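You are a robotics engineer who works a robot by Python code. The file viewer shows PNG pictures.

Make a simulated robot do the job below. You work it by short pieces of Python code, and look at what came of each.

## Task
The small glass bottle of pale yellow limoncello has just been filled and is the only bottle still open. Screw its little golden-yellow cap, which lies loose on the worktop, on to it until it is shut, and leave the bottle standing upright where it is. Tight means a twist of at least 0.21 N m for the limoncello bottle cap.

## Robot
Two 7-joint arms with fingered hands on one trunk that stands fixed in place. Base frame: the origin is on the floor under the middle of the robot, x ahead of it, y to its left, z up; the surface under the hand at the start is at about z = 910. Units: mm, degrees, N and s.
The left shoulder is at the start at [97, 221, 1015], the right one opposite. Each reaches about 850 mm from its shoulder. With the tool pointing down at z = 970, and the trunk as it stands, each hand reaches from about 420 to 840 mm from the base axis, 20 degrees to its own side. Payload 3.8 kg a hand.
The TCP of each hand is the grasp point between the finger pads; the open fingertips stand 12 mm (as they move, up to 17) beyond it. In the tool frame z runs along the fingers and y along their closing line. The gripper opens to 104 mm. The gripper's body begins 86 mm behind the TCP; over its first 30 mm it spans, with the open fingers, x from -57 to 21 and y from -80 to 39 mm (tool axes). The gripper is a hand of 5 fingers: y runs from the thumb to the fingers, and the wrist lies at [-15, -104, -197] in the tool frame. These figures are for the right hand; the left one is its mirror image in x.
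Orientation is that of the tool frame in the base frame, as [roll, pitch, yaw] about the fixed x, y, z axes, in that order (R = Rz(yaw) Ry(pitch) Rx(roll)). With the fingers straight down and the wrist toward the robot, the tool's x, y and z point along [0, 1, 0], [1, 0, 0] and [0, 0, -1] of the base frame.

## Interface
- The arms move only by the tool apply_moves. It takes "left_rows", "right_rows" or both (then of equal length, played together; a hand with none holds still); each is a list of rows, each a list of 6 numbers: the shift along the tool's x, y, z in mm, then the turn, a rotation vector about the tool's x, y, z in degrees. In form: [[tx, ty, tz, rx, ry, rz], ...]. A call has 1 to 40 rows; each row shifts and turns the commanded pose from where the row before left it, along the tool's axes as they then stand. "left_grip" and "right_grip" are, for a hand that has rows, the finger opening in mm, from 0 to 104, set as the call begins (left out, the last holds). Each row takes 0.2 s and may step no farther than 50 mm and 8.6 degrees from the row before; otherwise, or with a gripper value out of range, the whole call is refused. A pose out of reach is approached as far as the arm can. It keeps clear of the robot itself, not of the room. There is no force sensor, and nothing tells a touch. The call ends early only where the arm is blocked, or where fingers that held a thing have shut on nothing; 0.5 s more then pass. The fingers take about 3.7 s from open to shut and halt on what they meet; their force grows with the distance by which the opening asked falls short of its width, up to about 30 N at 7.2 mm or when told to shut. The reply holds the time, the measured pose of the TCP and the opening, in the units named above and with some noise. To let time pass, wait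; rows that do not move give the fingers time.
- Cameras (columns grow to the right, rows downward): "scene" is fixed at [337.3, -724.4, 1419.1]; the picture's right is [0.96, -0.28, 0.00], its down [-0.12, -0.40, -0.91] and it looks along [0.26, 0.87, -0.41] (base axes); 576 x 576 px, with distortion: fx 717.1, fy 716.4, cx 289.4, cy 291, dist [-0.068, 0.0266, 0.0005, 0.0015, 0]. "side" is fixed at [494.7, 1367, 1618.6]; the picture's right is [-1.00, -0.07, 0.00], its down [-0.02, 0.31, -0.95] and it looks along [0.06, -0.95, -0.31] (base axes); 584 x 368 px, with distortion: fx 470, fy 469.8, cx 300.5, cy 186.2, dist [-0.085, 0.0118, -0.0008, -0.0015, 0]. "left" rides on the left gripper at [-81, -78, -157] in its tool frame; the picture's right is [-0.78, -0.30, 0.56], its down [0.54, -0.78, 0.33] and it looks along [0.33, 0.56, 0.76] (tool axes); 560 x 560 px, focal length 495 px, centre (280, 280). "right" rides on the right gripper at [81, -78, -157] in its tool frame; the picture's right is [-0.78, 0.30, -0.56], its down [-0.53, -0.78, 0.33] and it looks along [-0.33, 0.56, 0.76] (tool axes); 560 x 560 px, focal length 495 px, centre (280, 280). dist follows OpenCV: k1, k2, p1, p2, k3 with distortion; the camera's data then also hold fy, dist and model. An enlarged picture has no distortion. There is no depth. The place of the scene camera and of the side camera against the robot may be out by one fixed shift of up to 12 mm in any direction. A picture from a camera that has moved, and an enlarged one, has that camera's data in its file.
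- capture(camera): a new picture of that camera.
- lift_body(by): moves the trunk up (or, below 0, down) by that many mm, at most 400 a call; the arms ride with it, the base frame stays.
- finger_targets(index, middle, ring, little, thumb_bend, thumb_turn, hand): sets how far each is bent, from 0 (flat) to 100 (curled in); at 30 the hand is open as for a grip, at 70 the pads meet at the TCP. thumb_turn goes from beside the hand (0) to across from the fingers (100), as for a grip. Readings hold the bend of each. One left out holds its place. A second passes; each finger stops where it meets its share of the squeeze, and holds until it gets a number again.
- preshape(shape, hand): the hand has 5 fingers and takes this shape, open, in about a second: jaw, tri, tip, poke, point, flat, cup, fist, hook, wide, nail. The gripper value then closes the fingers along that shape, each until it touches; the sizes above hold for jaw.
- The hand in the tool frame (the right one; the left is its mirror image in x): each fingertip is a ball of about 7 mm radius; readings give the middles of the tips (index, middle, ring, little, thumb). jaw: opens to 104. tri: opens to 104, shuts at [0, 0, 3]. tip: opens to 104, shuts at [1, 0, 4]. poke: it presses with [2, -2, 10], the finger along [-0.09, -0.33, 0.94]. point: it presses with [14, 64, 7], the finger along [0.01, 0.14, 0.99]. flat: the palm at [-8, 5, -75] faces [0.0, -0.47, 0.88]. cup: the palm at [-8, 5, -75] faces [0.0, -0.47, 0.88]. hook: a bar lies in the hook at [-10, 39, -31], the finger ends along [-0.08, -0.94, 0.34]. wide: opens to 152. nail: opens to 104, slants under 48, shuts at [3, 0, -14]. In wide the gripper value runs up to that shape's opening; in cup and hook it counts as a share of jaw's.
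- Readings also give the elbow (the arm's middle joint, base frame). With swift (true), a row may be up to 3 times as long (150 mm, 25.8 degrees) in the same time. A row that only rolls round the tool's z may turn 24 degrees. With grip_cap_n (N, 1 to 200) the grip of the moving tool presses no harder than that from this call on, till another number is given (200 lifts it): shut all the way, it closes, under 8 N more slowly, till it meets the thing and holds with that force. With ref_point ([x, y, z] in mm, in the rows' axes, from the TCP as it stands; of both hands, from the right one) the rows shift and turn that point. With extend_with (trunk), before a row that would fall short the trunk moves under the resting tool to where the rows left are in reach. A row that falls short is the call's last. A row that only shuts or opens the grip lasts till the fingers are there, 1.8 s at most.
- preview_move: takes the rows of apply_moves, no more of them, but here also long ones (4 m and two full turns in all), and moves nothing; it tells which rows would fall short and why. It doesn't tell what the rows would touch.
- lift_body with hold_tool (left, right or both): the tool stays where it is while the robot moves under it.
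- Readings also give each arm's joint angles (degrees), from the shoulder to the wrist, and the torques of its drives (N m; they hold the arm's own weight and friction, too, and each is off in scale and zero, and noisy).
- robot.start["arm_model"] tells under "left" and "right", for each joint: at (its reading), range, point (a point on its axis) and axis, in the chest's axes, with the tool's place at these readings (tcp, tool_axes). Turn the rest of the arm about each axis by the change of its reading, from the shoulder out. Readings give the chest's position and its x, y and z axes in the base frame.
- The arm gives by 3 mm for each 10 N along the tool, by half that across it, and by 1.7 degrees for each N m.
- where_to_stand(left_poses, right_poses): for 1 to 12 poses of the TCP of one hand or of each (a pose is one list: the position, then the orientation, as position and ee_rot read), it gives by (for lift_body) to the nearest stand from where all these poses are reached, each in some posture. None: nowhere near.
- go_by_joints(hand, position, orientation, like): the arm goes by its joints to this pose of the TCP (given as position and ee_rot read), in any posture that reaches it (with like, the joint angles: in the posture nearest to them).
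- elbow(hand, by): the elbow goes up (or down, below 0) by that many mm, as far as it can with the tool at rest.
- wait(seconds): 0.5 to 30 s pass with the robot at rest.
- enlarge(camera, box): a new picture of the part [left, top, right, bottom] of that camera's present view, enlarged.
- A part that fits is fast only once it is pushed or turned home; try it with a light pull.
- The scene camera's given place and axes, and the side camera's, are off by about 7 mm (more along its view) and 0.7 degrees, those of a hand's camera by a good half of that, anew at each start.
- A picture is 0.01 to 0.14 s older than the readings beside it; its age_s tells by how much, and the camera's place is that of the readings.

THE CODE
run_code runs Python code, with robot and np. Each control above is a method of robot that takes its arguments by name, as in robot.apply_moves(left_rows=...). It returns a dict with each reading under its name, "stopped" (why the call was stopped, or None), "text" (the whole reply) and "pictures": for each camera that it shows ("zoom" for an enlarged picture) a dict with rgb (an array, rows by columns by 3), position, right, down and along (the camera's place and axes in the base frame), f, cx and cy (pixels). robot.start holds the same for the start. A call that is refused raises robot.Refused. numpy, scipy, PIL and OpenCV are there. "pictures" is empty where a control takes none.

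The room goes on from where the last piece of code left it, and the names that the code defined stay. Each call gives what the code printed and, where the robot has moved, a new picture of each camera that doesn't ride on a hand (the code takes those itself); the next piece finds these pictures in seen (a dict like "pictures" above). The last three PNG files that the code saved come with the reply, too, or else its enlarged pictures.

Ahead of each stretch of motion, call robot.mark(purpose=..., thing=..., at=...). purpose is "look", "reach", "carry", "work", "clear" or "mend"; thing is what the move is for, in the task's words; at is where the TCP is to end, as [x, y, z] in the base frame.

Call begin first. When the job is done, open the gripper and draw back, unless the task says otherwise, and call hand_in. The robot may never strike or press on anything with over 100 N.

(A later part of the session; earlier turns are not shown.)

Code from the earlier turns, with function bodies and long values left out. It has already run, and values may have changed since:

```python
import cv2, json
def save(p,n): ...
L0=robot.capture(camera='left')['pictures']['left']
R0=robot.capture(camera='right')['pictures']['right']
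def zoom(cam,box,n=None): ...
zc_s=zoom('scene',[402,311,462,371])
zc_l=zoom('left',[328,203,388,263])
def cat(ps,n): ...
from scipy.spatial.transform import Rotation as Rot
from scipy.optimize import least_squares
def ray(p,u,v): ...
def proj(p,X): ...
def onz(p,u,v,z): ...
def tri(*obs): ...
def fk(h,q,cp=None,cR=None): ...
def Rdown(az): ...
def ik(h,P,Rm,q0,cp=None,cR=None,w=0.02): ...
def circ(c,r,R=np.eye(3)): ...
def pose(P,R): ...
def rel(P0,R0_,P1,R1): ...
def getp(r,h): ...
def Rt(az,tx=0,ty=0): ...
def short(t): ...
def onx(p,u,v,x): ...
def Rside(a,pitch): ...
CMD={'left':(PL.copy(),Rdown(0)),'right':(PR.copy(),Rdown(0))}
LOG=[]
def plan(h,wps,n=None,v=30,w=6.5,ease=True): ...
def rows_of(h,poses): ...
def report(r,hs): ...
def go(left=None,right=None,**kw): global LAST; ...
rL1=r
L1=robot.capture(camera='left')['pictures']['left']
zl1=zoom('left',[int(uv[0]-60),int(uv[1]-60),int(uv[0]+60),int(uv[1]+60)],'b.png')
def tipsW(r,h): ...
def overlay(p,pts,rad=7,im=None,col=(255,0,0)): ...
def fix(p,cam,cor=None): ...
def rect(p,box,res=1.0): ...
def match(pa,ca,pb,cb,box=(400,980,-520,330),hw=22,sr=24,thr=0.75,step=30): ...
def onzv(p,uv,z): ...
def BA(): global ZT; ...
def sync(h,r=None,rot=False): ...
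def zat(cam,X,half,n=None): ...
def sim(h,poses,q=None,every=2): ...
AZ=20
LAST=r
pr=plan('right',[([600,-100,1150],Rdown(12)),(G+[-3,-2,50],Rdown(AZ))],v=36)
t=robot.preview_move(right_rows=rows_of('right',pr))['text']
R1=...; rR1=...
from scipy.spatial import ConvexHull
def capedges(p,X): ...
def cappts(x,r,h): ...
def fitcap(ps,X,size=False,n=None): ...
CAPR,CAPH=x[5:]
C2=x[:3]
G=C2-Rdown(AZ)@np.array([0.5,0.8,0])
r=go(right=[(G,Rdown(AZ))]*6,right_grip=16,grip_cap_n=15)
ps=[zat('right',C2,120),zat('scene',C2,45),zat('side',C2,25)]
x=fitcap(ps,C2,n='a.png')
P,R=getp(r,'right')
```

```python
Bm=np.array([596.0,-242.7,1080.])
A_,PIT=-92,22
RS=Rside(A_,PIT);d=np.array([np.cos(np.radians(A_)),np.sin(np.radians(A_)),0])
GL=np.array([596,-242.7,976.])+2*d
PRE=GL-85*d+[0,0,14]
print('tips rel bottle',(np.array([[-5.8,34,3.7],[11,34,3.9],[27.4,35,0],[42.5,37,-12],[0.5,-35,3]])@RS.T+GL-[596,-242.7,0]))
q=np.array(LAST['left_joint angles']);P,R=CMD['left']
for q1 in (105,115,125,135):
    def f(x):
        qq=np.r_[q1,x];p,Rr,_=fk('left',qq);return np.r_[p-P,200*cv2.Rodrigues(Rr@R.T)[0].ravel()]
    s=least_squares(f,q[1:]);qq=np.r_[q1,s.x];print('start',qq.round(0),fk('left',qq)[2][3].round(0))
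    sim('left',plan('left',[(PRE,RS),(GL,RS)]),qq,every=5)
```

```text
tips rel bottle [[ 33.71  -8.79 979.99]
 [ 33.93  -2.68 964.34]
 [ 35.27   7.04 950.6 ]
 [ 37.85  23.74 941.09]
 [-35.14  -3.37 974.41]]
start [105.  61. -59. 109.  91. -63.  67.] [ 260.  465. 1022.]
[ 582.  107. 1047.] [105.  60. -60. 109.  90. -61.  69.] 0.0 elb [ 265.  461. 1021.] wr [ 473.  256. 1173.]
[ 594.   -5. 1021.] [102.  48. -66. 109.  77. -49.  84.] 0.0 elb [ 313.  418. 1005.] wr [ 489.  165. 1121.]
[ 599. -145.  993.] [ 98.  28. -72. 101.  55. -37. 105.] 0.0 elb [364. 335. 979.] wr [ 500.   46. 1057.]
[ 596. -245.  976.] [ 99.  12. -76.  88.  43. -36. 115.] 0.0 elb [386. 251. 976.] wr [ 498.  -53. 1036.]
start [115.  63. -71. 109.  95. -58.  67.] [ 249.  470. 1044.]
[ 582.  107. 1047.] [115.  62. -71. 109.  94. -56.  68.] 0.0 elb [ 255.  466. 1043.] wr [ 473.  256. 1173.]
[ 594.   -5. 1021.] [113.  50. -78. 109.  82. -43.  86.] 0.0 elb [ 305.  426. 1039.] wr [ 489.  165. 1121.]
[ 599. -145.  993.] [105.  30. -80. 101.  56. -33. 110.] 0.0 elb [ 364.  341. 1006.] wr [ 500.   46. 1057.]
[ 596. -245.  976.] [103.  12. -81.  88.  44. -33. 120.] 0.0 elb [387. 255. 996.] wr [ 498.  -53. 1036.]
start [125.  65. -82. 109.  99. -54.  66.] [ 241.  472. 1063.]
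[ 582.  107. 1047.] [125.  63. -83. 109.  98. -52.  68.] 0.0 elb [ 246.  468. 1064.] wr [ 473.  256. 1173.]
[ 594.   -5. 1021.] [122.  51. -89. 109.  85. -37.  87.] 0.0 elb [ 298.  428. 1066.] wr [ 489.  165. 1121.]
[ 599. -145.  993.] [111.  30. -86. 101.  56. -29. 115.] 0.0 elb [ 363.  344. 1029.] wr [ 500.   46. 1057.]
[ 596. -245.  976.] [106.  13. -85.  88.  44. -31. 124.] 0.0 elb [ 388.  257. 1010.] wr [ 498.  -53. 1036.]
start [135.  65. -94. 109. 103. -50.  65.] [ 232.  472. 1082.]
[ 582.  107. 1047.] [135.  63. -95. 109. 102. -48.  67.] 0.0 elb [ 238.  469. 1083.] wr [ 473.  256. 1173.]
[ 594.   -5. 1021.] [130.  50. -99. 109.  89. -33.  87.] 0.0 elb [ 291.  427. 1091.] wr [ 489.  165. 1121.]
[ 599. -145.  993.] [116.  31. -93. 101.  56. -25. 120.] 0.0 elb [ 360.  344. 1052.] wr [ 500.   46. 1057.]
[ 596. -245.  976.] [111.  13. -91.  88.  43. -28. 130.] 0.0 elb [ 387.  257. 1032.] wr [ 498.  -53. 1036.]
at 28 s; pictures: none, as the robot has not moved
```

```python
robot.mark(purpose='reach',thing='limoncello bottle',at=[float(v) for v in GL])
r=robot.elbow(hand='left',by=80);LAST=r;report(r,['left'])
P,R=CMD['right'];AZ0=22
capT=np.array([3.1,1.6,-4.35])
Rn=Rot.from_rotvec([0,-np.radians(3),0]).as_matrix()@Rdown(AZ0)
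OV=Bm+[0,0,CAPH+14]-Rn@capT
pr=plan('right',[(P+[-1,-1,45],R),([655,-85,1075],Rn),([618,-190,1124],Rn),(OV,Rn)],n=16)
pl=[CMD['left']]*7+plan('left',[(PRE,RS)],n=13)
pr=pr+[pr[-1]]*(len(pl)-len(pr))
t=robot.preview_move(left_rows=rows_of('left',pl),right_rows=rows_of('right',pr))['text'];print(t)
if 'every row' in t and r['left_elbow'][2]>1055:
    robot.mark(purpose='carry',thing='limoncello bottle cap',at=[float(v) for v in OV])
    r=go(left=pl,right=pr,left_grip=90)
    X=Bm+[0,0,15]
    ps=[zat('right',X,120),zat('scene',X,55),zat('side',X,22)]
    x=fitcap(ps,Bm+[0,0,30],n='a.png')
    P,R=getp(r,'right');print(R.T@(x[:3]-P))
    save(robot.capture(camera='left')['pictures']['left'],'b.png')
```

```text
t 29.7 stopped None chest [60.4, 0.7, 1025.6]
left P [ 577.9  119.2 1050.7] err [-2.1 -0.8  0.7] rot err [-0.21  0.13  0.06] w 93.6 elbow [234.3, 471.8, 1073.5]
  q [130.9, 65.0, -88.9, 109.0, 101.1, -51.9, 66.0] tau [11.39, -1.33, 6.83, -3.84, -0.07, 0.78, 0.01]
  tips [[-5.4, 56.0, 2.5], [11.0, 58.0, 3.7], [26.7, 56.8, 0.1], [43.1, 56.1, -18.1], [0.1, -58.1, 1.9]] bend [33.0, 31.0, 32.0, 32.0, 35.0, 97.0]
every row is in reach
left fingertips at the last pose, as now bent (base frame): [[653.0, -168.0, 996.0], [655.0, -163.0, 980.0], [654.0, -153.0, 966.0], [654.0, -131.0, 958.0], [539.0, -161.0, 991.0]]
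right fingertips at the last pose, as now bent (base frame): [[608.0, -231.0, 1103.0], [613.0, -249.0, 1104.0], [596.0, -271.0, 1172.0], [598.0, -283.0, 1177.0], [578.0, -253.0, 1103.0]]
t 34.3 stopped None chest [58.3, -0.0, 1027.5]
left P [ 595.8 -161.3  991.3] err [-3.1  -1.55  1.3 ] rot err [-0.1   0.12 -0.18] w 89.7 elbow [366.3, 332.9, 1035.2]
  q [112.4, 28.1, -89.4, 99.7, 51.8, -26.6, 121.6] tau [14.86, 1.92, 7.69, -2.15, -0.32, 0.58, 0.04]
  tips [[-6.0, 51.9, 4.1], [11.8, 51.5, 4.1], [27.3, 53.6, -0.3], [43.2, 51.3, -16.5], [0.1, -53.0, 3.0]] bend [35.0, 35.0, 35.0, 36.0, 36.0, 98.0]
right P [ 594.3 -246.5 1105.7] err [-1.61 -0.33 -0.19] rot err [-0.01  0.08 -0.07] w 23.5 elbow [273.8, -439.6, 1097.0]
  q [129.3, 54.0, -70.6, 86.6, -88.7, 88.6, -166.9] tau [12.73, -2.68, 6.18, -1.0, -0.26, -0.73, 0.04]
  tips [[8.3, 18.3, 4.0], [-9.1, 17.5, 3.0], [-23.9, -4.2, -65.6], [-37.2, -5.7, -71.6], [0.3, -16.9, 1.3]] bend [61.0, 63.0, 100.0, 100.0, 61.0, 100.0]
["left joints allow a turn about the tool's z of: [140.0, -130.0]", "right joints allow a turn about the tool's z of: [120.0, 0.0]"]
[(576, 560, 3), (576, 576, 3), (576, 584, 3)]
cap fit [ 596.68 -243.08 1109.85   -1.29   -2.43] med res 0.128
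[ 2.2   3.68 -4.02]
at 34 s; pictures: scene, side, a.png, b.png
```

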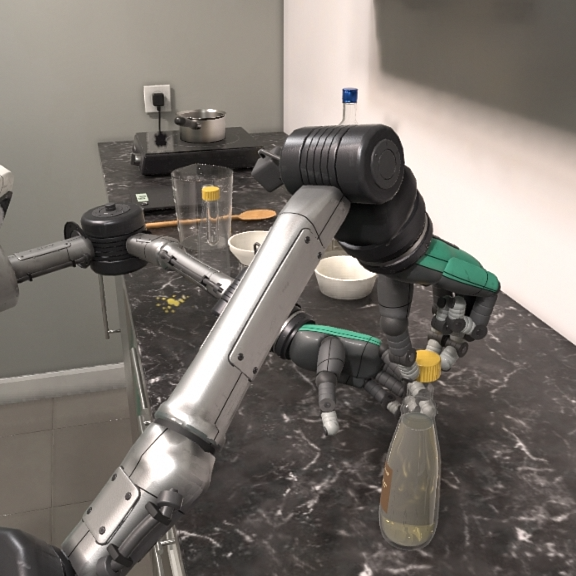

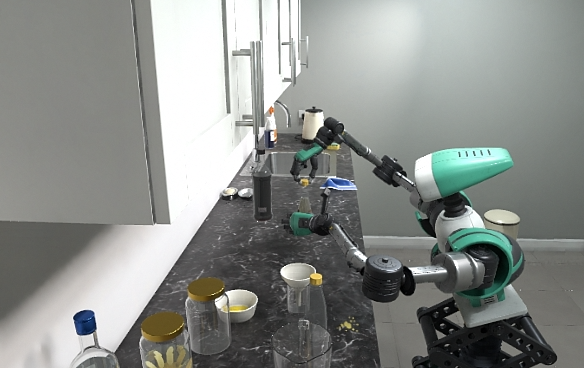

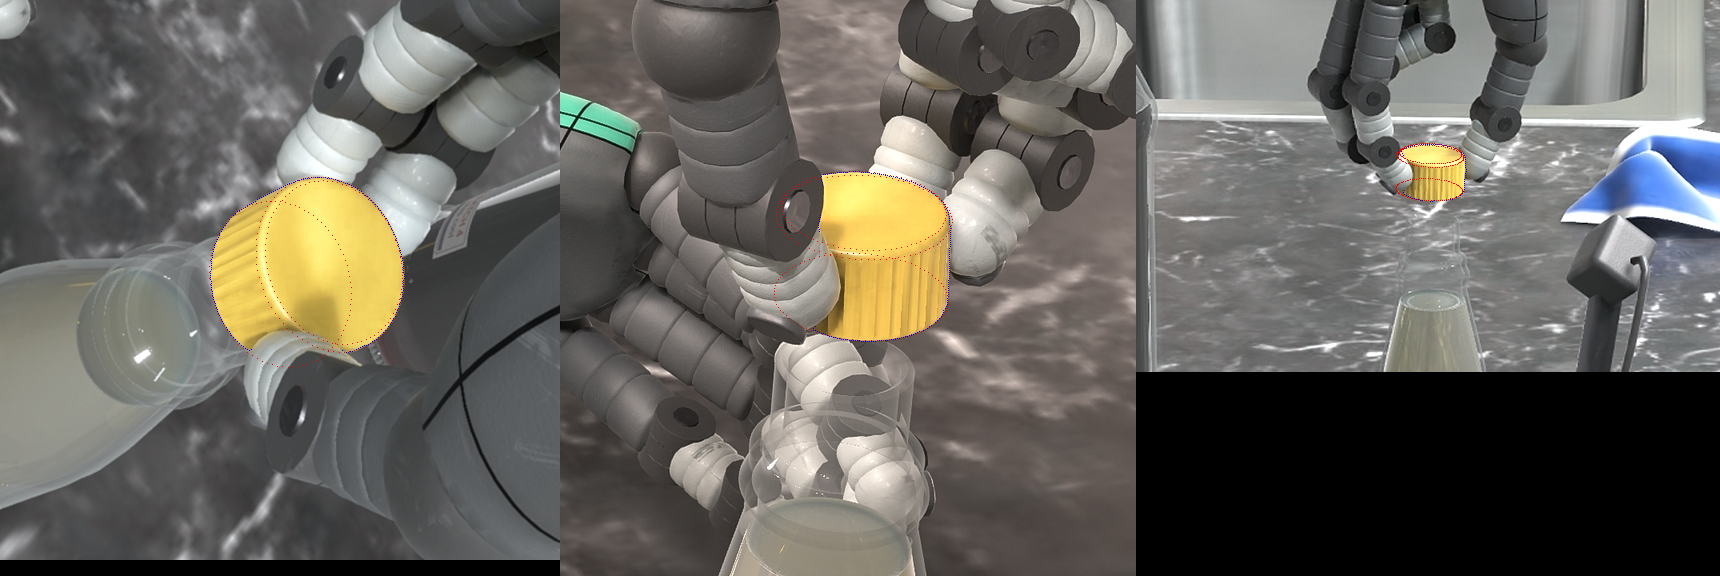

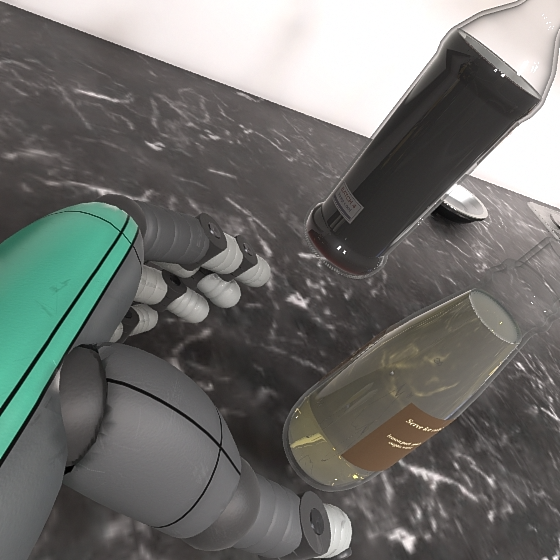

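```python
def now():
    global LAST
    r=robot.capture(camera='scene');LAST=r;return r
r=now();report(r,['left','right'])
Lp=fix(robot.capture(camera='left')['pictures']['left'],'left')
PROF=((913,23),(925,28),(945,28.5),(975,27.5),(995,26),(1020,22.5),(1056,16),(1064,14.5),(1080,11.7))
def drawb(p,c=Bm,im=None,prof=PROF):
    im=np.asarray(p['rgb']).astype(np.uint8).copy() if im is None else im
    for z,rr in prof:
        for u,v in proj(p,circ([c[0],c[1],z+c[2]-1080],rr)): cv2.circle(im,(int(round(u)),int(round(v))),0,(255,0,0),1)
    return {'rgb':im}
save(drawb(Lp),'b.png')
sync('left')
robot.mark(purpose='reach',thing='limoncello bottle',at=[float(v) for v in GL])
r=go(left=plan('left',[(GL,RS)],v=16),left_grip=76)
r=now();report(r,['left']);print(tipsW(r,'left')-[596,-242.7,0])
X=[596,-243,990]
cat([drawb(fix(robot.capture(camera='left')['pictures']['left'],'left')),zat('scene',X,110),zat('side',X,40)],'a.png')
```

```text
Traceback (most recent call last):
  File "code25", line 5, in <module>
    r=now();report(r,['left','right'])
            ~~~~~~^^^^^^^^^^^^^^^^^^^^
  File "code11", line 20, in report
    print('t',r['clock'],'stopped',r['stopped'],'chest',r['chest position'])
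              ~^^^^^^^^^
KeyError: 'clock'
at 34 s; pictures: none, as the robot has not moved
```

```python
LAST=LOG[-1]
def camA(p): return np.c_[p['right'],p['down'],p['along']]
HE={}
for h,p in (('left',L0),('right',R0)):
    P,R=getp(robot.start,h);HE[h]=(R.T@(p['position']-P),R.T@camA(p))
print(HE['left'][0],HE['right'][0])
for h,p,rr in (('left',L1,rL1),('right',R1,rR1)):
    P,R=getp(rr,h);print(R.T@(p['position']-P))
def cur(h):
    p=robot.capture(camera=h)['pictures'][h];R=Rot.from_matrix(camA(p)@HE[h][1].T).as_matrix()
    return p['position']-R@HE[h][0],R
for h in ('left','right'): print(h,cur(h)[0],cur(h)[0],getp(LAST,h)[0],CMD[h][0])
Lp=fix(robot.capture(camera='left')['pictures']['left'],'left')
PROF=((913,23),(925,28),(945,28.5),(975,27.5),(995,26),(1020,22.5),(1056,16),(1064,14.5),(1080,11.7))
def drawb(p,c=Bm,im=None,prof=PROF):
    im=np.asarray(p['rgb']).astype(np.uint8).copy() if im is None else im
    for z,rr in prof:
        for u,v in proj(p,circ([c[0],c[1],z+c[2]-1080],rr)): cv2.circle(im,(int(round(u)),int(round(v))),0,(255,0,0),1)
    return {'rgb':im}
cat([drawb(Lp),drawb(ps[0]),drawb(ps[2])],'b.png')
```

```text
[ -78.67  -76.24 -155.6 ] [  80.52  -78.32 -157.88]
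[ -81.91  -78.17 -157.62]
[  80.57  -78.28 -157.76]
left [ 593.05 -160.17  993.34] [ 593.05 -160.17  993.34] [ 595.8 -161.3  991.3] [ 598.9  -159.75  990.  ]
right [ 596.42 -245.86 1105.41] [ 596.42 -245.86 1105.41] [ 594.3 -246.5 1105.7] [ 595.91 -246.17 1105.89]
[(560, 560, 3), (560, 560, 3), (560, 584, 3)]
at 34 s; pictures: b.png
```

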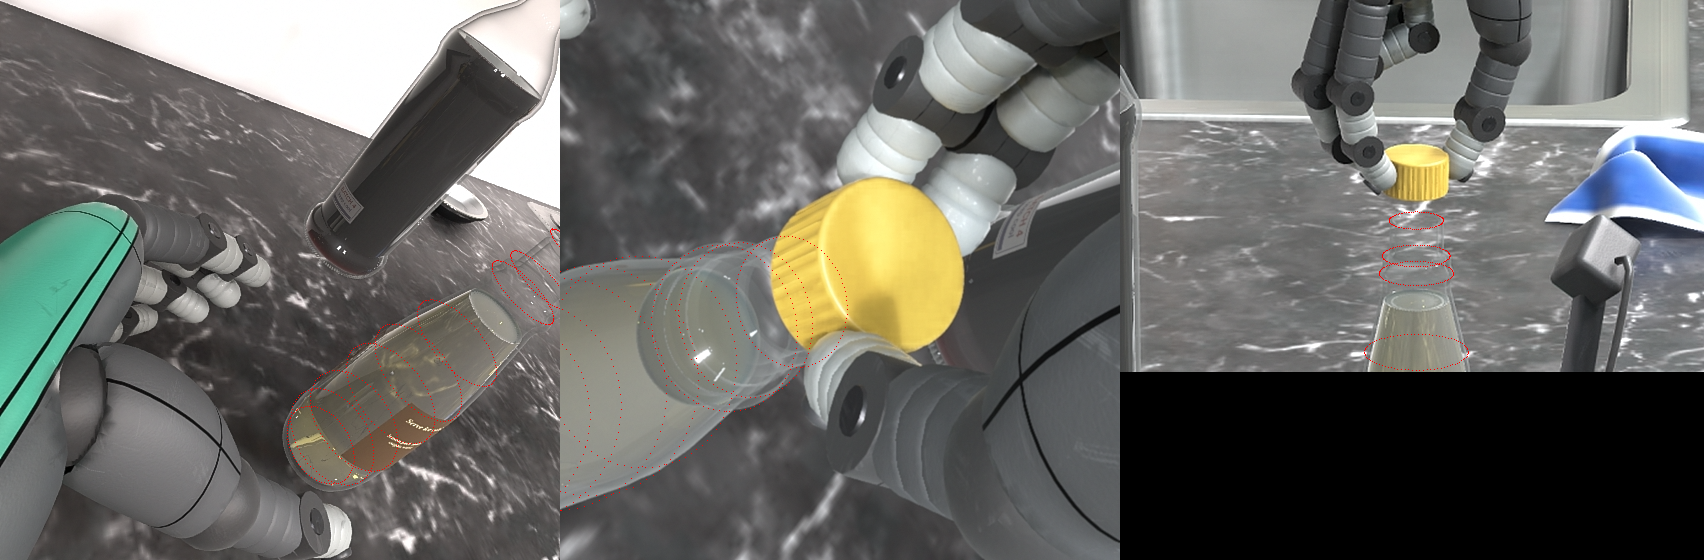

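```python
HE['left']=(np.array([-80.8,-78.2,-157.4]),HE['left'][1]);HE['right']=(np.array([80.8,-78.2,-157.4]),HE['right'][1])
print(cur('left')[0],cur('right')[0])
CMD['left']=((cur('left')[0]+getp(LAST,'left')[0])/2,CMD['left'][1])
GL=GL+[-0.7,0,0]
robot.mark(purpose='reach',thing='limoncello bottle',at=[float(v) for v in GL])
r=go(left=plan('left',[(GL,RS)],v=16),left_grip=76)
print(cur('left')[0],tipsW(r,'left')-[596,-242.7,0])
X=[596,-243,990]
cat([drawb(fix(robot.capture(camera='left')['pictures']['left'],'left')),zat('scene',X,110),zat('side',X,40)],'a.png')
save(robot.capture(camera='right')['pictures']['right'],'b.png')
```

```text
[ 594.97 -161.11  990.68] [ 596.38 -246.16 1105.89]
t 36.2 stopped None chest [58.7, 0.2, 1024.7]
left P [ 597.  -246.4  975.6] err [ 1.77 -1.7  -0.4 ] rot err [-0.1   0.12 -0.18] w 76.0 elbow [386.0, 254.9, 1023.0]
  q [109.7, 12.7, -88.6, 88.2, 43.6, -29.3, 127.7] tau [15.36, 2.08, 7.43, -1.69, -0.4, 0.49, 0.05]
  tips [[-5.8, 45.8, 4.2], [10.9, 45.4, 3.1], [27.3, 45.3, 0.0], [42.5, 47.1, -14.4], [0.1, -45.6, 3.4]] bend [41.0, 41.0, 40.0, 41.0, 41.0, 99.0]
["left joints allow a turn about the tool's z of: [110.0, -100.0]"]
[ 596.42 -246.02  976.09] [[ 46.54 -11.5  979.33]
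 [ 46.39  -4.24 964.24]
 [ 46.6    4.76 950.18]
 [ 49.11  23.7  941.45]
 [-44.69  -5.08 974.33]]
[(576, 560, 3), (576, 576, 3), (576, 584, 3)]
at 36 s; pictures: scene, side, a.png, b.png
```

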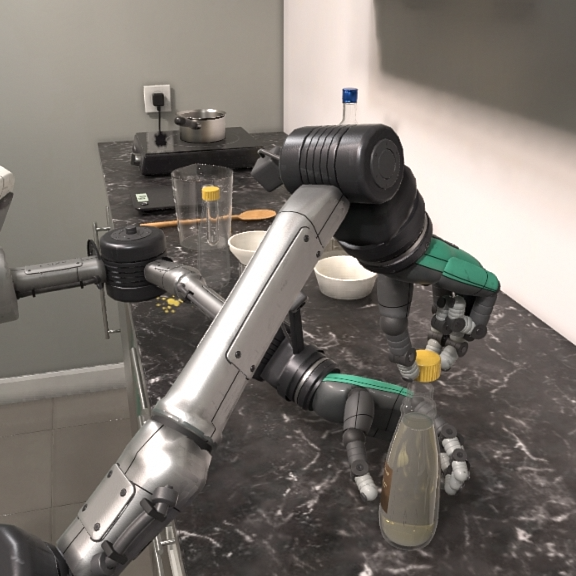

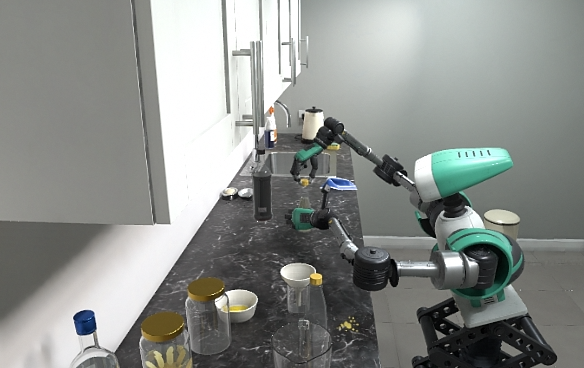

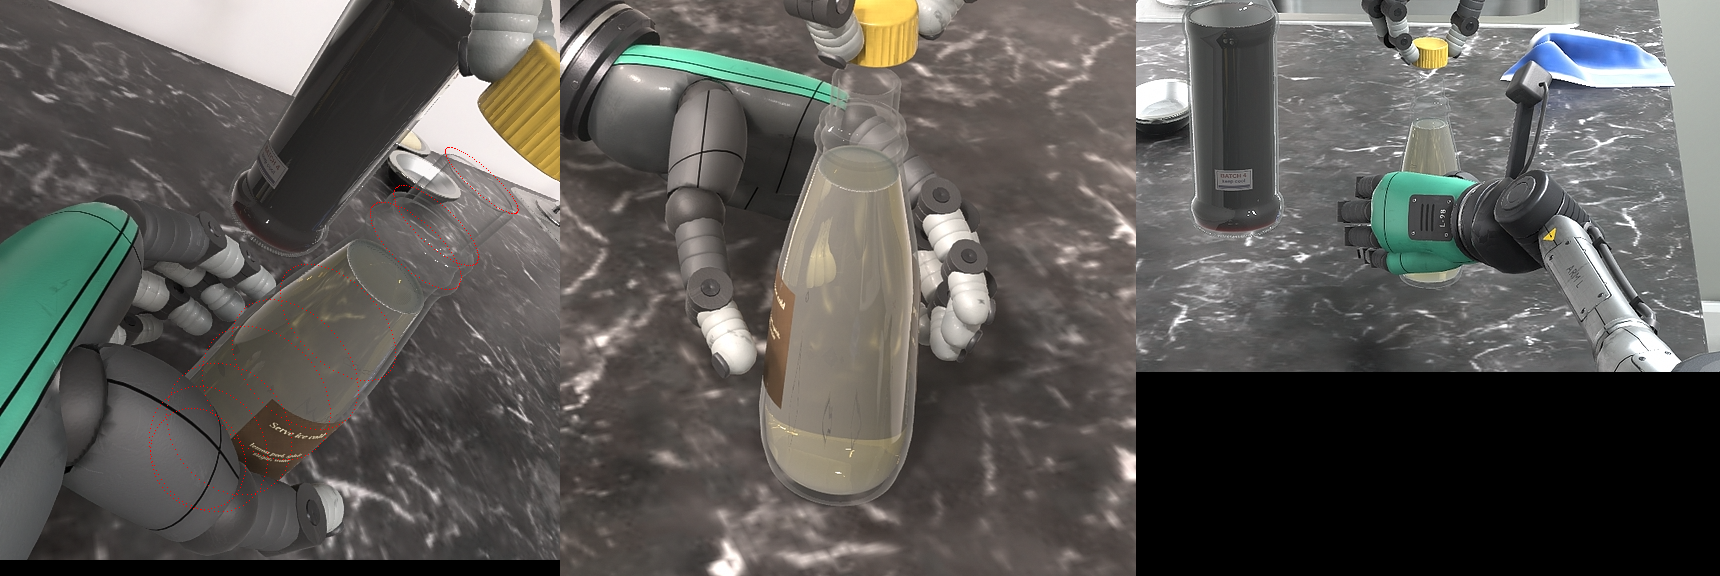

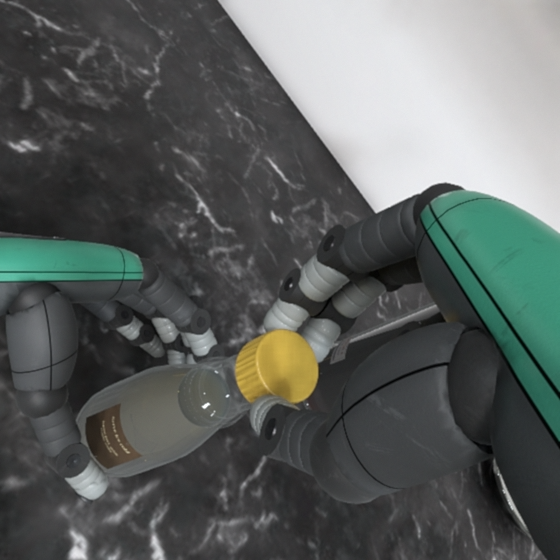

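```python
before=[zat('scene',[596,-243,1000],100),zat('side',[596,-243,1010],36),zat('right',[596,-243,1020],110)]
P,R=CMD['left']
r=go(left=[(P+[-1.8,1,0],R)]*8,left_grip=45,grip_cap_n=20)
print(cur('left')[0],tipsW(r,'left')-[596,-242.7,0])
after=[zat('scene',[596,-243,1000],100),zat('side',[596,-243,1010],36),zat('right',[596,-243,1020],110)]
cat([drawb(p) for p in before],'a.png');cat([drawb(p) for p in after],'b.png')
X=Bm+[0,0,8]
ps=[zat('left',X,100),zat('scene',X,40),zat('side',X,16)];cat(ps,'c.png')
```

```text
t 39.0 stopped None chest [58.9, 0.2, 1024.7]
left P [ 594.4 -244.8  976.9] err [ 0.97 -1.1   0.9 ] rot err [-0.1   0.04 -0.09] w 45.2 elbow [387.3, 257.3, 1022.0]
  q [109.6, 13.0, -88.4, 88.7, 43.3, -29.6, 127.9] tau [15.44, 0.82, 7.66, -1.73, -0.34, 0.7, 0.1]
  tips [[-6.1, 29.3, 3.9], [11.1, 30.3, 4.5], [27.8, 31.3, -0.6], [42.7, 26.3, -12.0], [0.4, -31.9, 3.2]] bend [53.0, 52.0, 52.0, 57.0, 53.0, 100.0]
["left joints allow a turn about the tool's z of: [110.0, -100.0]"]
[ 595.53 -245.91  975.57] [[ 27.47  -9.06 981.09]
 [ 28.67  -3.24 964.9 ]
 [ 30.06   7.68 951.31]
 [ 25.65  23.98 941.74]
 [-33.58  -3.75 975.36]]
[(576, 576, 3), (576, 584, 3), (576, 560, 3)]
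[(576, 576, 3), (576, 584, 3), (576, 560, 3)]
[(576, 560, 3), (576, 576, 3), (576, 584, 3)]
at 39 s; pictures: scene, side, a.png, b.png, c.png
```

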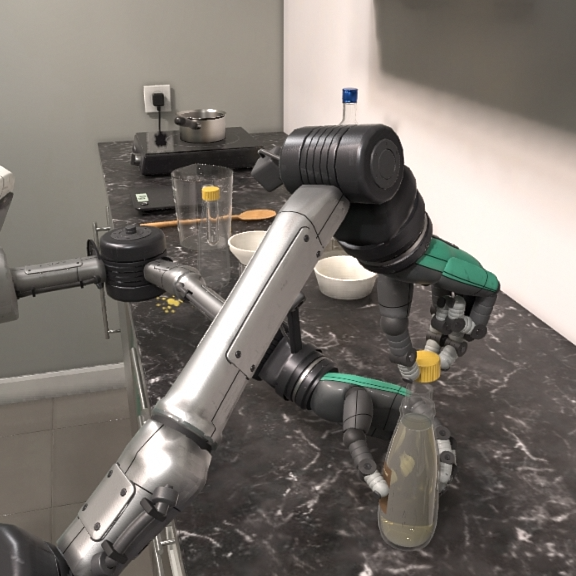

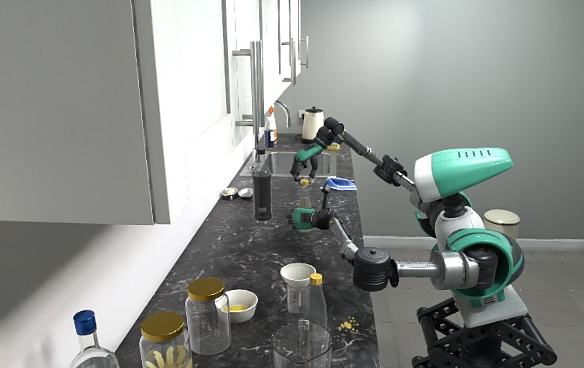

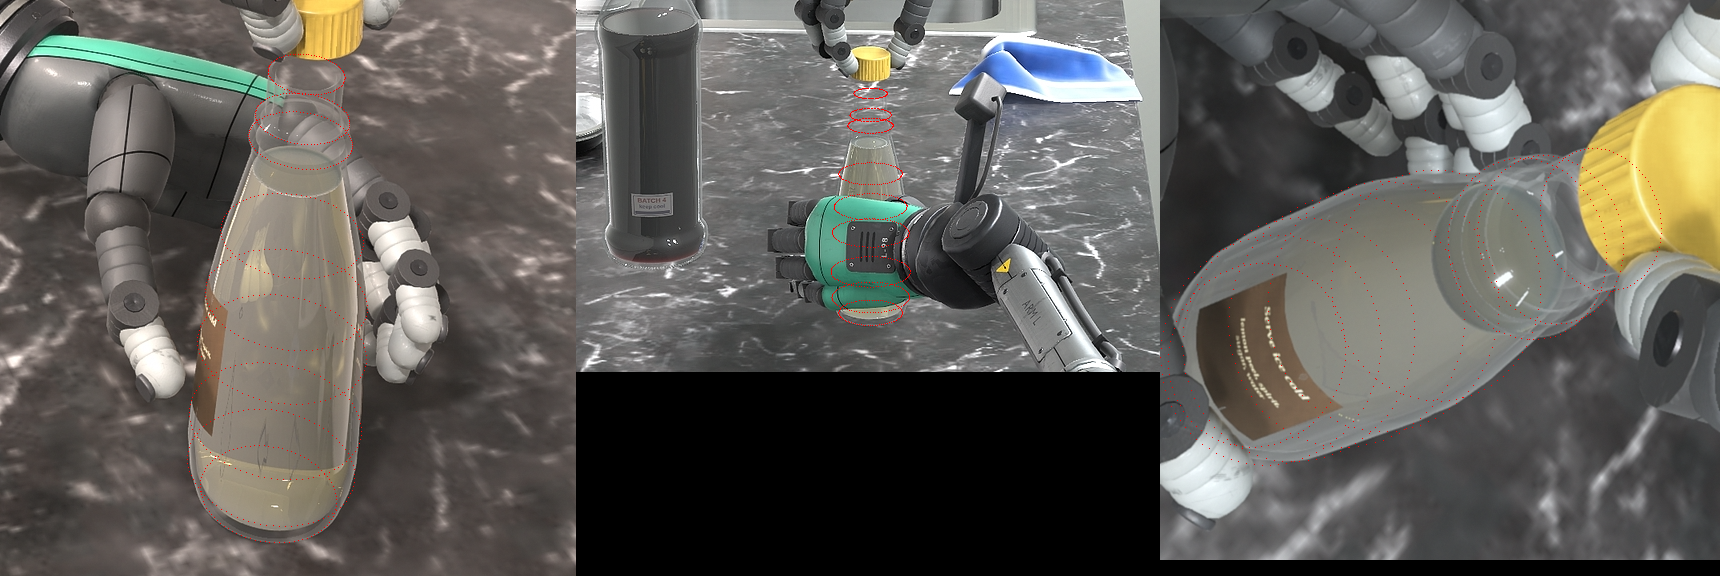

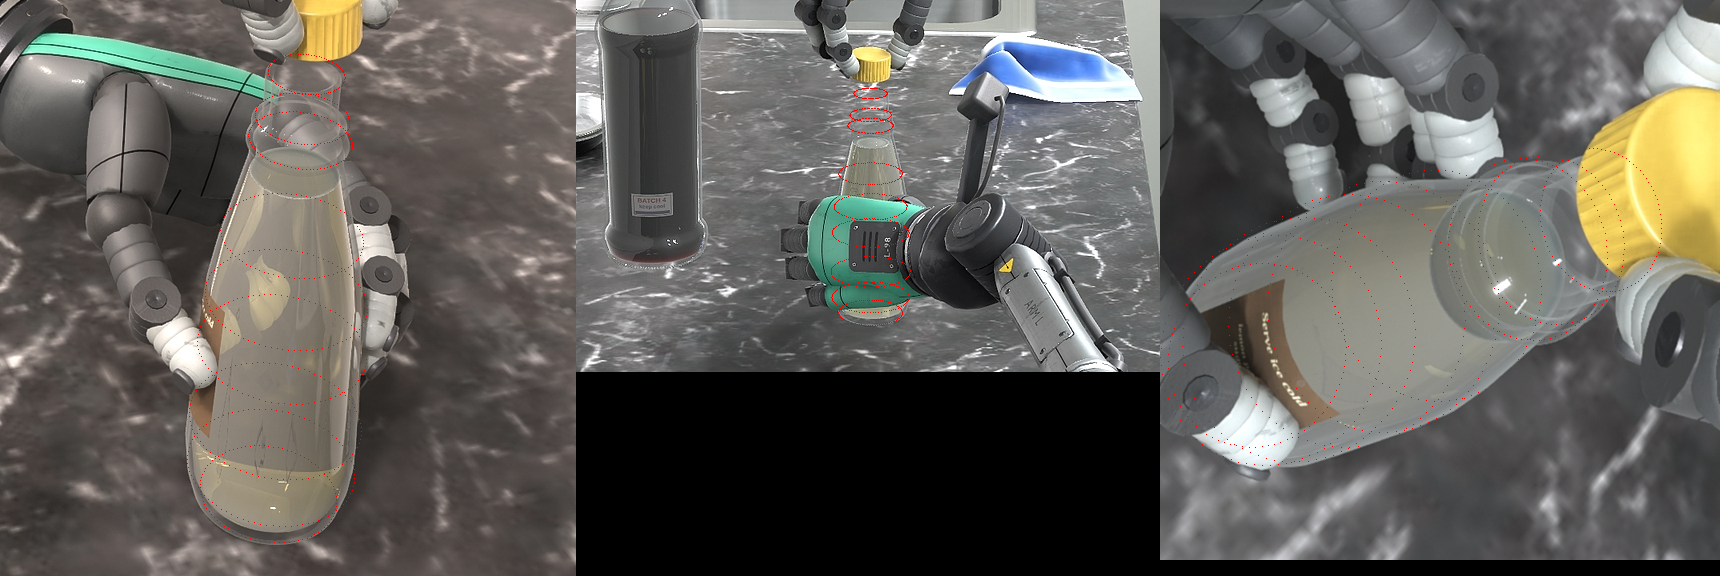

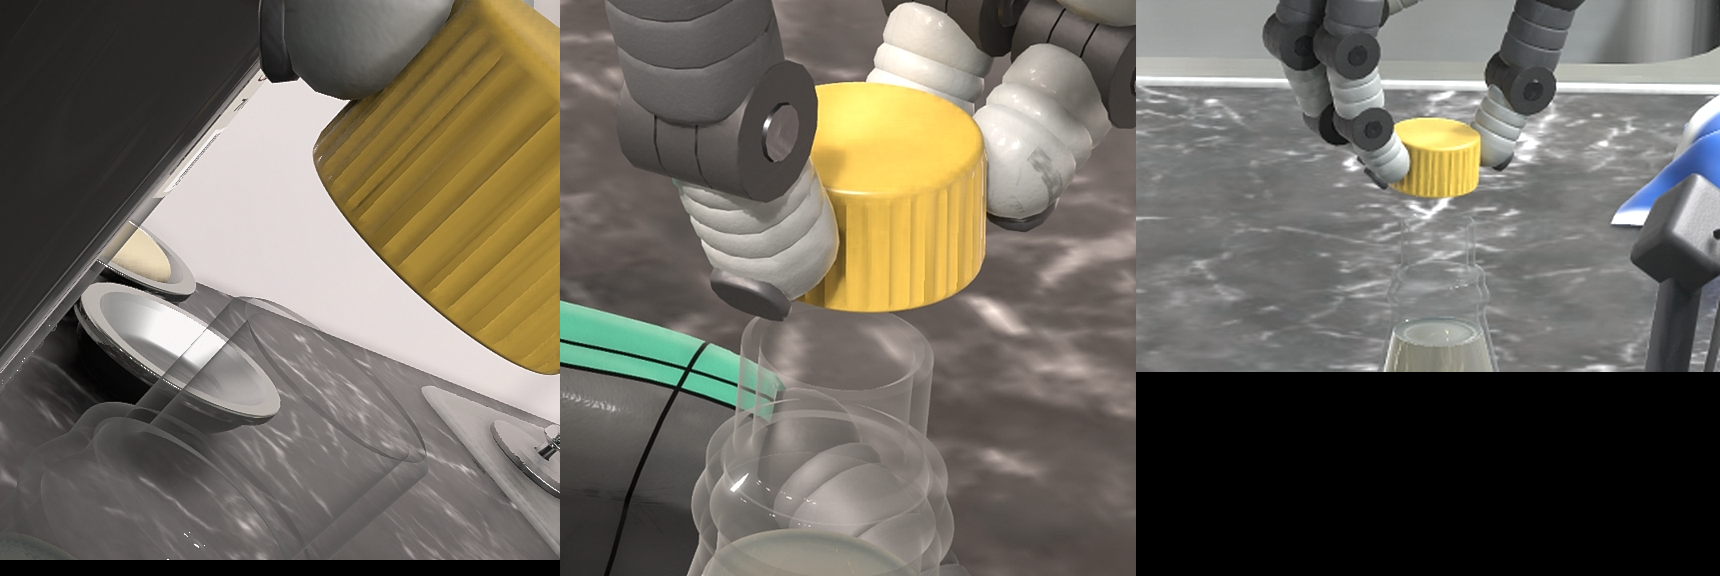

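```python
M,e=tri((ps[0],331,378),(ps[1],277.5,352));print(M,e,onz(ps[1],277.5,352,1080),onz(ps[0],331,378,1080))
pr_=zat('right',Bm+[0,0,10],100)
x=fitcap([pr_,ps[1],ps[2]],Bm+[0,0,30])
x4=fitcap([pr_,ps[1],ps[2],ps[0]],Bm+[0,0,30])
NECK=((1056,16),(1064,14.5),(1064,11.7),(1080,11.7))
def drawc(p,x,im=None):
    im=np.asarray(p['rgb']).astype(np.uint8).copy() if im is None else im
    for u,v in proj(p,cappts(x,CAPR,CAPH)): cv2.circle(im,(int(round(u)),int(round(v))),0,(0,0,255),2)
    return im
cat([drawb(p,M,drawc(p,x),NECK) for p in (ps[0],ps[1],pr_)],'a.png')
P,R=cur('right');print(P,R.T@(x[:3]-P))
```

```text
[ 594.94 -242.66 1078.56] [0.5 0.5] [ 594.43 -244.11 1080.  ] [ 590.86 -236.57 1080.  ]
cap fit [ 595.95 -242.85 1109.52   -3.17   -4.68] med res 0.126
cap fit [ 595.87 -242.79 1109.44   -3.57   -5.39] med res 0.246
[(576, 560, 3), (576, 576, 3), (576, 560, 3)]
[ 596.55 -246.14 1105.66] [ 3.2   0.87 -3.89]
at 39 s; pictures: a.png
```

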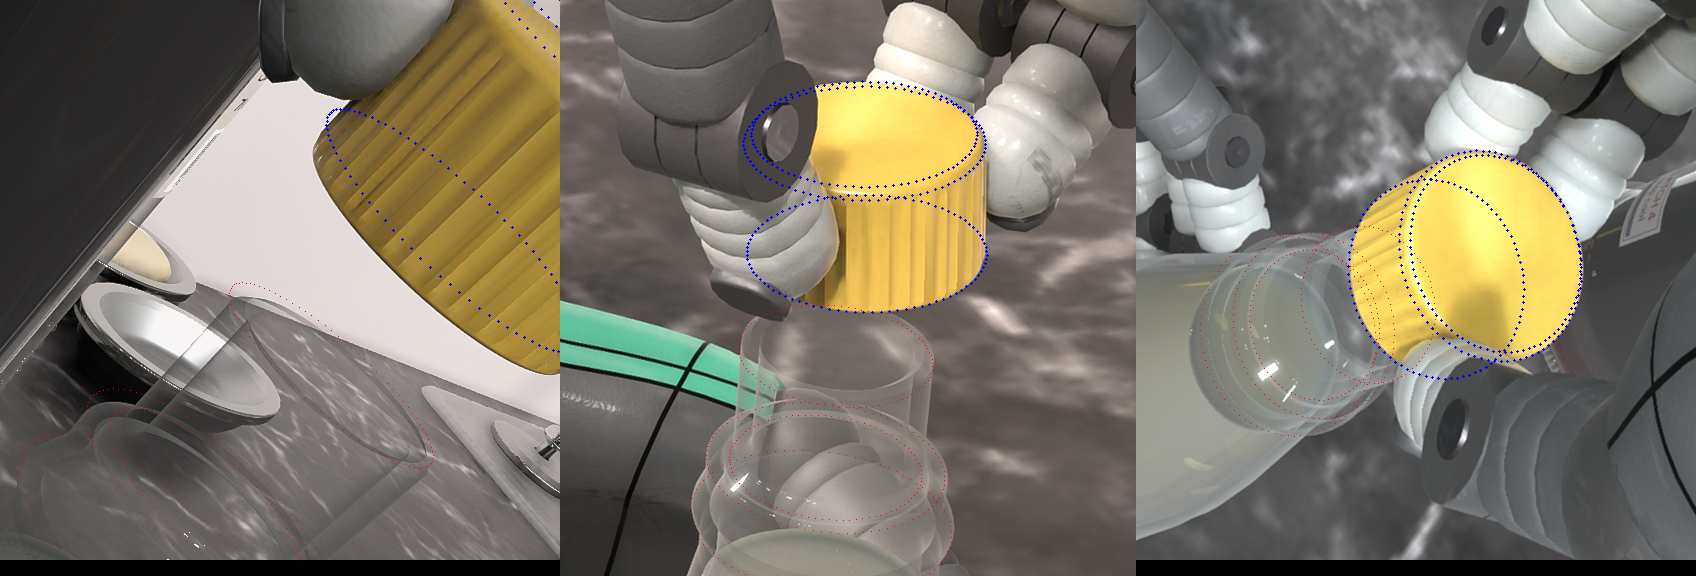

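```python
def fitcap2(ps,X,n=None):
    Es=[capedges(p,np.array(X)-[0,0,5]) for p in ps]
    Es=[E[(E[:,0]>2)&(E[:,1]>2)&(E[:,0]<np.asarray(p['rgb']).shape[1]-3)] for E,p in zip(Es,ps)]
    def res(x):
        o=[x[5:]*0.15]
        for i,(p,E) in enumerate(zip(ps,Es)):
            k=((x[:3]-p['position'])@p['along'])/p['f']
            eq=ConvexHull(proj(p,cappts(x,CAPR,CAPH))+x[5+2*i:7+2*i]/k).equations
            o.append((E@eq[:,:2].T+eq[:,2]).max(1)*k)
        return np.concatenate(o)
    x=np.r_[X,0,0,np.zeros(2*len(ps))]
    s=least_squares(res,x,loss='soft_l1',f_scale=.5);s=least_squares(res,s.x,loss='cauchy',f_scale=.2)
    print('cap fit2',s.x,'med res',np.median(abs(s.fun)).round(3));return s.x
def ribs(ps,x):
    Ns=[];Ws=[]
    for p in ps:
        im=np.asarray(p['rgb']).astype(np.uint8);f=im.astype(np.float32);g=cv2.GaussianBlur(f.mean(2),(0,0),1.0)
        m=(((f[...,0]+f[...,1])/2-f[...,2])>45).astype(np.uint8)
        top=np.zeros_like(m);cv2.fillConvexPoly(top,cv2.convexHull(proj(p,cappts(x,CAPR,3.0)).round().astype(np.int32)),1)
        m=cv2.erode(m*(1-top),np.ones((13,13)))
        gx=cv2.Scharr(g,cv2.CV_32F,1,0);gy=cv2.Scharr(g,cv2.CV_32F,0,1)
        v,u=np.nonzero(m);a=gx[v,u];b=gy[v,u];w=np.hypot(a,b);k=w>np.percentile(w,60);u,v,a,b,w=u[k],v[k],a[k],b[k],w[k]
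        N=np.outer(a,p['right'])+np.outer(b,p['down'])-np.outer((a*(u-p['cx'])+b*(v-p['cy']))/p['f'],p['along'])
        N/=np.linalg.norm(N,axis=1)[:,None]
        hz=np.cross([0,0,1],x[:3]-p['position']);hz/=np.linalg.norm(hz);N*=np.sign(N@hz)[:,None]
        t=np.degrees(np.median(-N[:,2]/(N@hz)));print('  lean toward',hz,round(t,2),len(N));Ns.append(hz[:2]);Ws.append(t)
    l=np.linalg.lstsq(np.array(Ns),np.array(Ws),rcond=None)[0];print('lean xy',l,'rotvec',[-l[1],l[0]]);return np.array([-l[1],l[0]])
x=fitcap2([pr_,ps[1],ps[0]],Bm+[0,0,30])
tl_=ribs([pr_,ps[1],ps[0]],x)
print('check on resting cap');ribs([fix(zc_s,'scene'),fix(zl1,'left'),fix(zc_l,'left')],np.array([791.5,99.9,928.5,0,0]))
```

```text
cap fit2 [ 595.08 -247.48 1108.15   -3.8    -3.46   -1.33   -4.55   -1.26   -3.63   -2.68   -0.64] med res 0.044
  lean toward [ 0.42  0.91 -0.  ] 3.57 3204
  lean toward [-0.88  0.48  0.  ] 3.09 3805
  lean toward [ 0.86  0.51 -0.  ] -0.77 18175
lean xy [-2.03  3.92] rotvec [np.float64(-3.920789370237053), np.float64(-2.0324479560501976)]
check on resting cap
  lean toward [-0.87  0.48  0.  ] -0.37 4249
  lean toward [-0.68  0.74  0.  ] -0.52 3076
  lean toward [-0.26  0.97  0.  ] -1.21 4257
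lean xy [-0.4  -1.29] rotvec [np.float64(1.2920940597904507), np.float64(-0.4022359726103373)]
at 39 s; pictures: none, as the robot has not moved
```

```python
P,R=CMD['right']
mid=np.array([596.6,-243.3,1101.5]);M=np.array([594.6,-243.3,1079.5])
dR=Rot.from_rotvec(np.radians([3.8,2.4,0])).as_matrix()
tgt=M+[0,0,8.1+2.5]
Pn=tgt+dR@(P-mid);Rn=dR@R
pr=plan('right',[(Pn,Rn)],n=4)
robot.mark(purpose='carry',thing='limoncello bottle cap',at=[float(v) for v in Pn-[0,0,10]])
r=go(left=[CMD['left']]*4,right=pr,left_grip=36,grip_cap_n=20)
X=M+[0,0,2]
ps=[zat('right',X,90),zat('scene',X,36),zat('left',X,100)];cat(ps,'a.png')
x=fitcap2(ps,M+[0,0,19]);ribs(ps,x)
sd=zat('side',X,14,'b.png')
```

```text
t 41.1 stopped None chest [58.9, 0.1, 1024.7]
left P [ 594.4 -244.8  977. ] err [ 0.97 -1.1   1.  ] rot err [-0.1  -0.07 -0.01] w 41.2 elbow [387.3, 257.3, 1022.0]
  q [109.6, 13.0, -88.4, 88.8, 43.1, -29.7, 127.9] tau [16.09, 1.17, 7.7, -1.95, -0.29, 0.73, 0.07]
  tips [[-6.6, 27.8, 3.9], [12.0, 28.9, 4.1], [27.7, 30.3, 0.2], [43.0, 24.7, -11.9], [-1.5, -30.6, 3.1]] bend [54.0, 53.0, 53.0, 59.0, 55.0, 100.0]
right P [ 592.6 -247.1 1095. ] err [-1.49 -0.64  0.68] rot err [-0.23 -0.23  0.04] w 20.6 elbow [268.3, -445.6, 1093.6]
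  q [129.2, 55.6, -72.2, 86.4, -84.8, 86.9, -166.3] tau [13.12, -2.76, 6.25, -1.17, -0.16, -0.71, 0.03]
  tips [[8.3, 18.1, 4.0], [-9.0, 15.9, 2.6], [-23.9, -4.2, -65.6], [-37.2, -5.7, -71.6], [0.8, -17.3, 1.9]] bend [61.0, 63.0, 100.0, 100.0, 62.0, 100.0]
["left joints allow a turn about the tool's z of: [110.0, -100.0]", "right joints allow a turn about the tool's z of: [120.0, 0.0]"]
[(576, 560, 3), (576, 576, 3), (576, 560, 3)]
cap fit2 [ 593.93 -248.3  1100.12    0.91   -0.55   -4.75   -2.96   -3.16   -1.79   -4.89    1.91] med res 0.055
  lean toward [ 0.36  0.93 -0.  ] 1.03 5612
  lean toward [-0.88  0.48  0.  ] -2.56 4524
  lean toward [ 0.87  0.5  -0.  ] 0.13 26048
lean xy [ 1.78 -0.61] rotvec [np.float64(0.6098802296723133), np.float64(1.7791583015213306)]
at 41 s; pictures: scene, side, a.png, b.png
```

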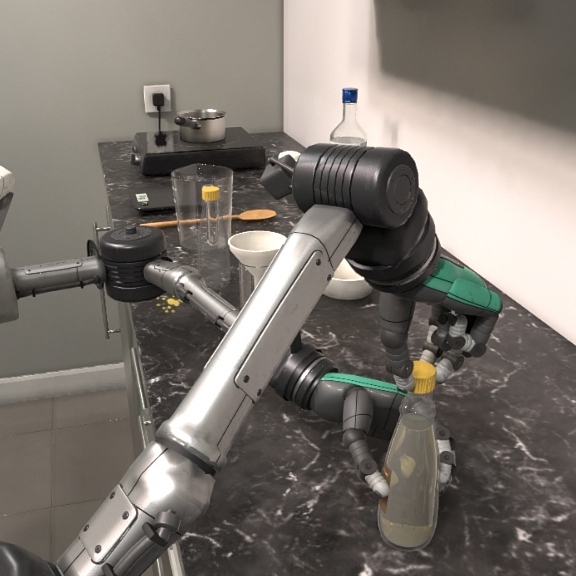

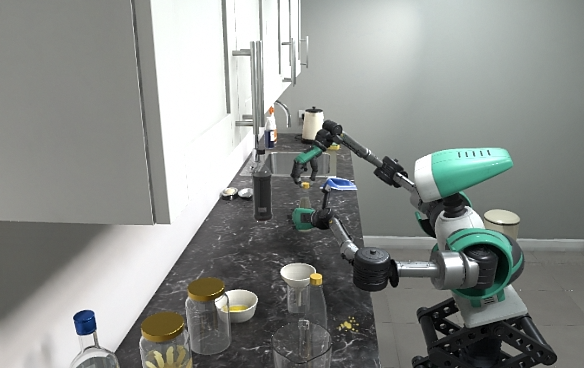

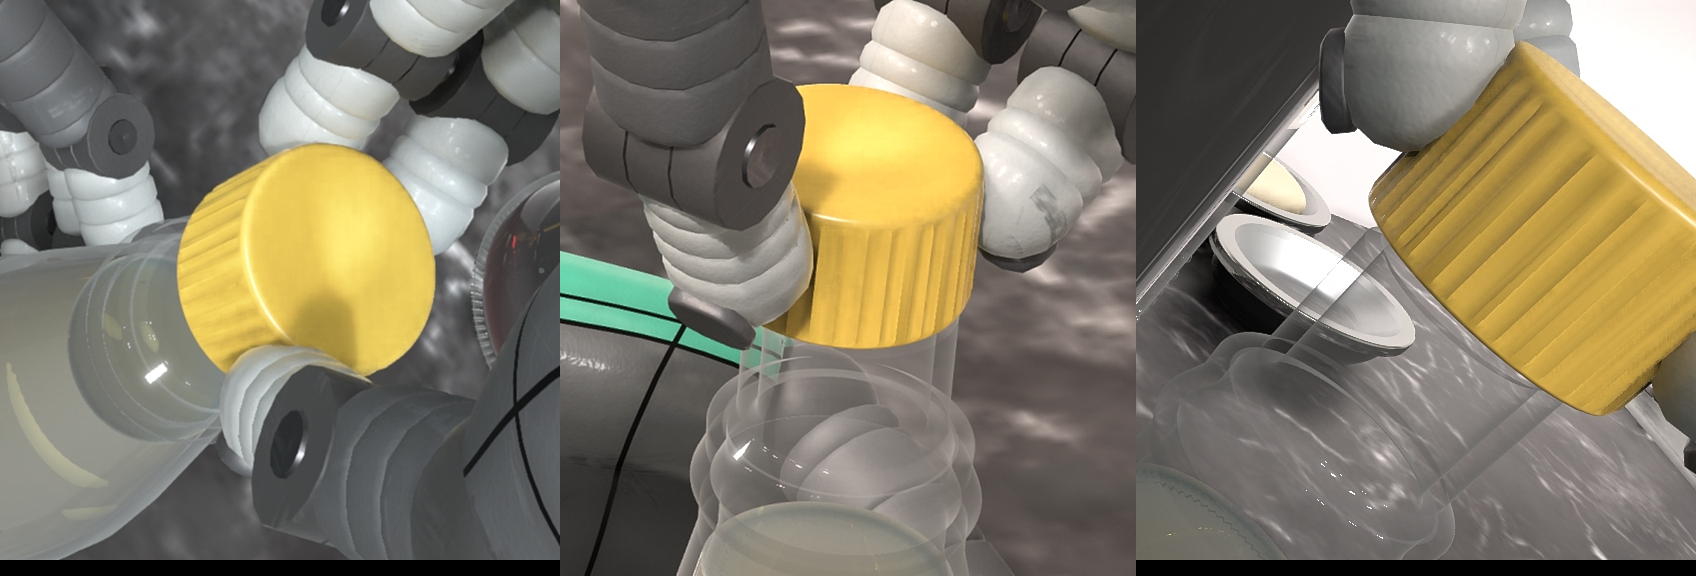

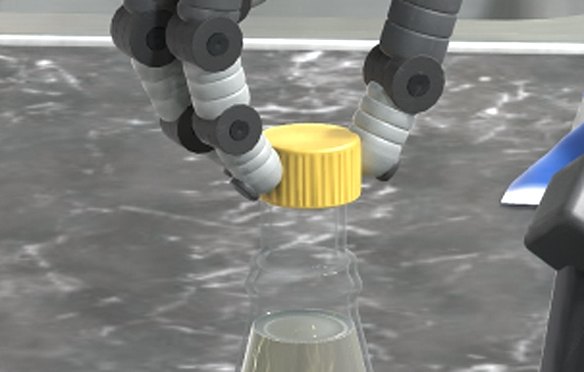

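```python
def intool(n=None):
    p=fix(zoom('right',[160,260,340,440]),'right');P,R=cur('right')
    E=capedges(p,P+R@np.array([3,1,2.]));print('cap in hand px: u',E[:,0].min(),E[:,0].max(),'vmin',E[:,1].min(),'tcp',P,'err',P-CMD['right'][0]);return p
def look(n='a.png'):
    ps=[intool(),fix(zoom('scene',[380,352,460,432]),'scene'),fix(zoom('left',[360,70,560,270]),'left')]
    sd=fix(zoom('side',[290,173,320,203]),'side')
    cat(ps,n);return ps,sd
_=intool();x0=fitcap([ps[0],ps[1],sd],M+[0,0,19])
P,R=CMD['right']
r=go(right=[(P+[1,-.5,-.7],R),(P+[1,-.5,-3.5],R),(P+[1,-.5,-6.5],R),(P+[1,-.5,-9],R),(P+[1,-.5,-10.5],R)])
ps,sd=look();save(sd,'b.png')
x=fitcap([ps[0],ps[1],sd],M+[0,0,9]);ribs(ps,x)
```

```text
cap in hand px: u 226.0 485.0 vmin 214.0 tcp [ 592.66 -246.36 1095.16] err [-1.42  0.1   0.85]
cap fit [ 592.66 -242.89 1098.82    2.3    -2.49] med res 0.192
t 42.6 stopped None chest [58.9, 0.1, 1024.7]
right P [ 592.1 -247.6 1083.6] err [-2.99 -0.64 -0.22] rot err [-0.23 -0.23  0.04] w 19.9 elbow [267.4, -451.5, 1084.0]
  q [127.9, 56.6, -72.3, 87.9, -85.2, 85.7, -166.1] tau [13.15, -2.6, 6.37, -1.52, -0.21, -0.74, 0.01]
  tips [[9.0, 19.3, 3.8], [-8.8, 15.6, 4.4], [-23.9, -4.2, -65.6], [-37.2, -5.7, -71.6], [0.1, -17.0, 3.0]] bend [61.0, 63.0, 100.0, 100.0, 62.0, 100.0]
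["right joints allow a turn about the tool's z of: [130.0, 0.0]"]
cap in hand px: u 228.0 487.0 vmin 217.0 tcp [ 595.1  -247.44 1083.5 ] err [ 0.02 -0.48 -0.32]
[(576, 560, 3), (576, 576, 3), (576, 560, 3)]
cap fit [ 594.53 -244.   1087.34   -0.78   -2.14] med res 0.12
  lean toward [ 0.33  0.94 -0.  ] 1.33 2020
  lean toward [-0.88  0.47  0.  ] -0.89 4248
  lean toward [ 0.86  0.52 -0.  ] 0.5 18603
lean xy [0.9  0.57] rotvec [np.float64(-0.5710815895759775), np.float64(0.9010527618033495)]
at 43 s; pictures: scene, side, a.png, b.png
```

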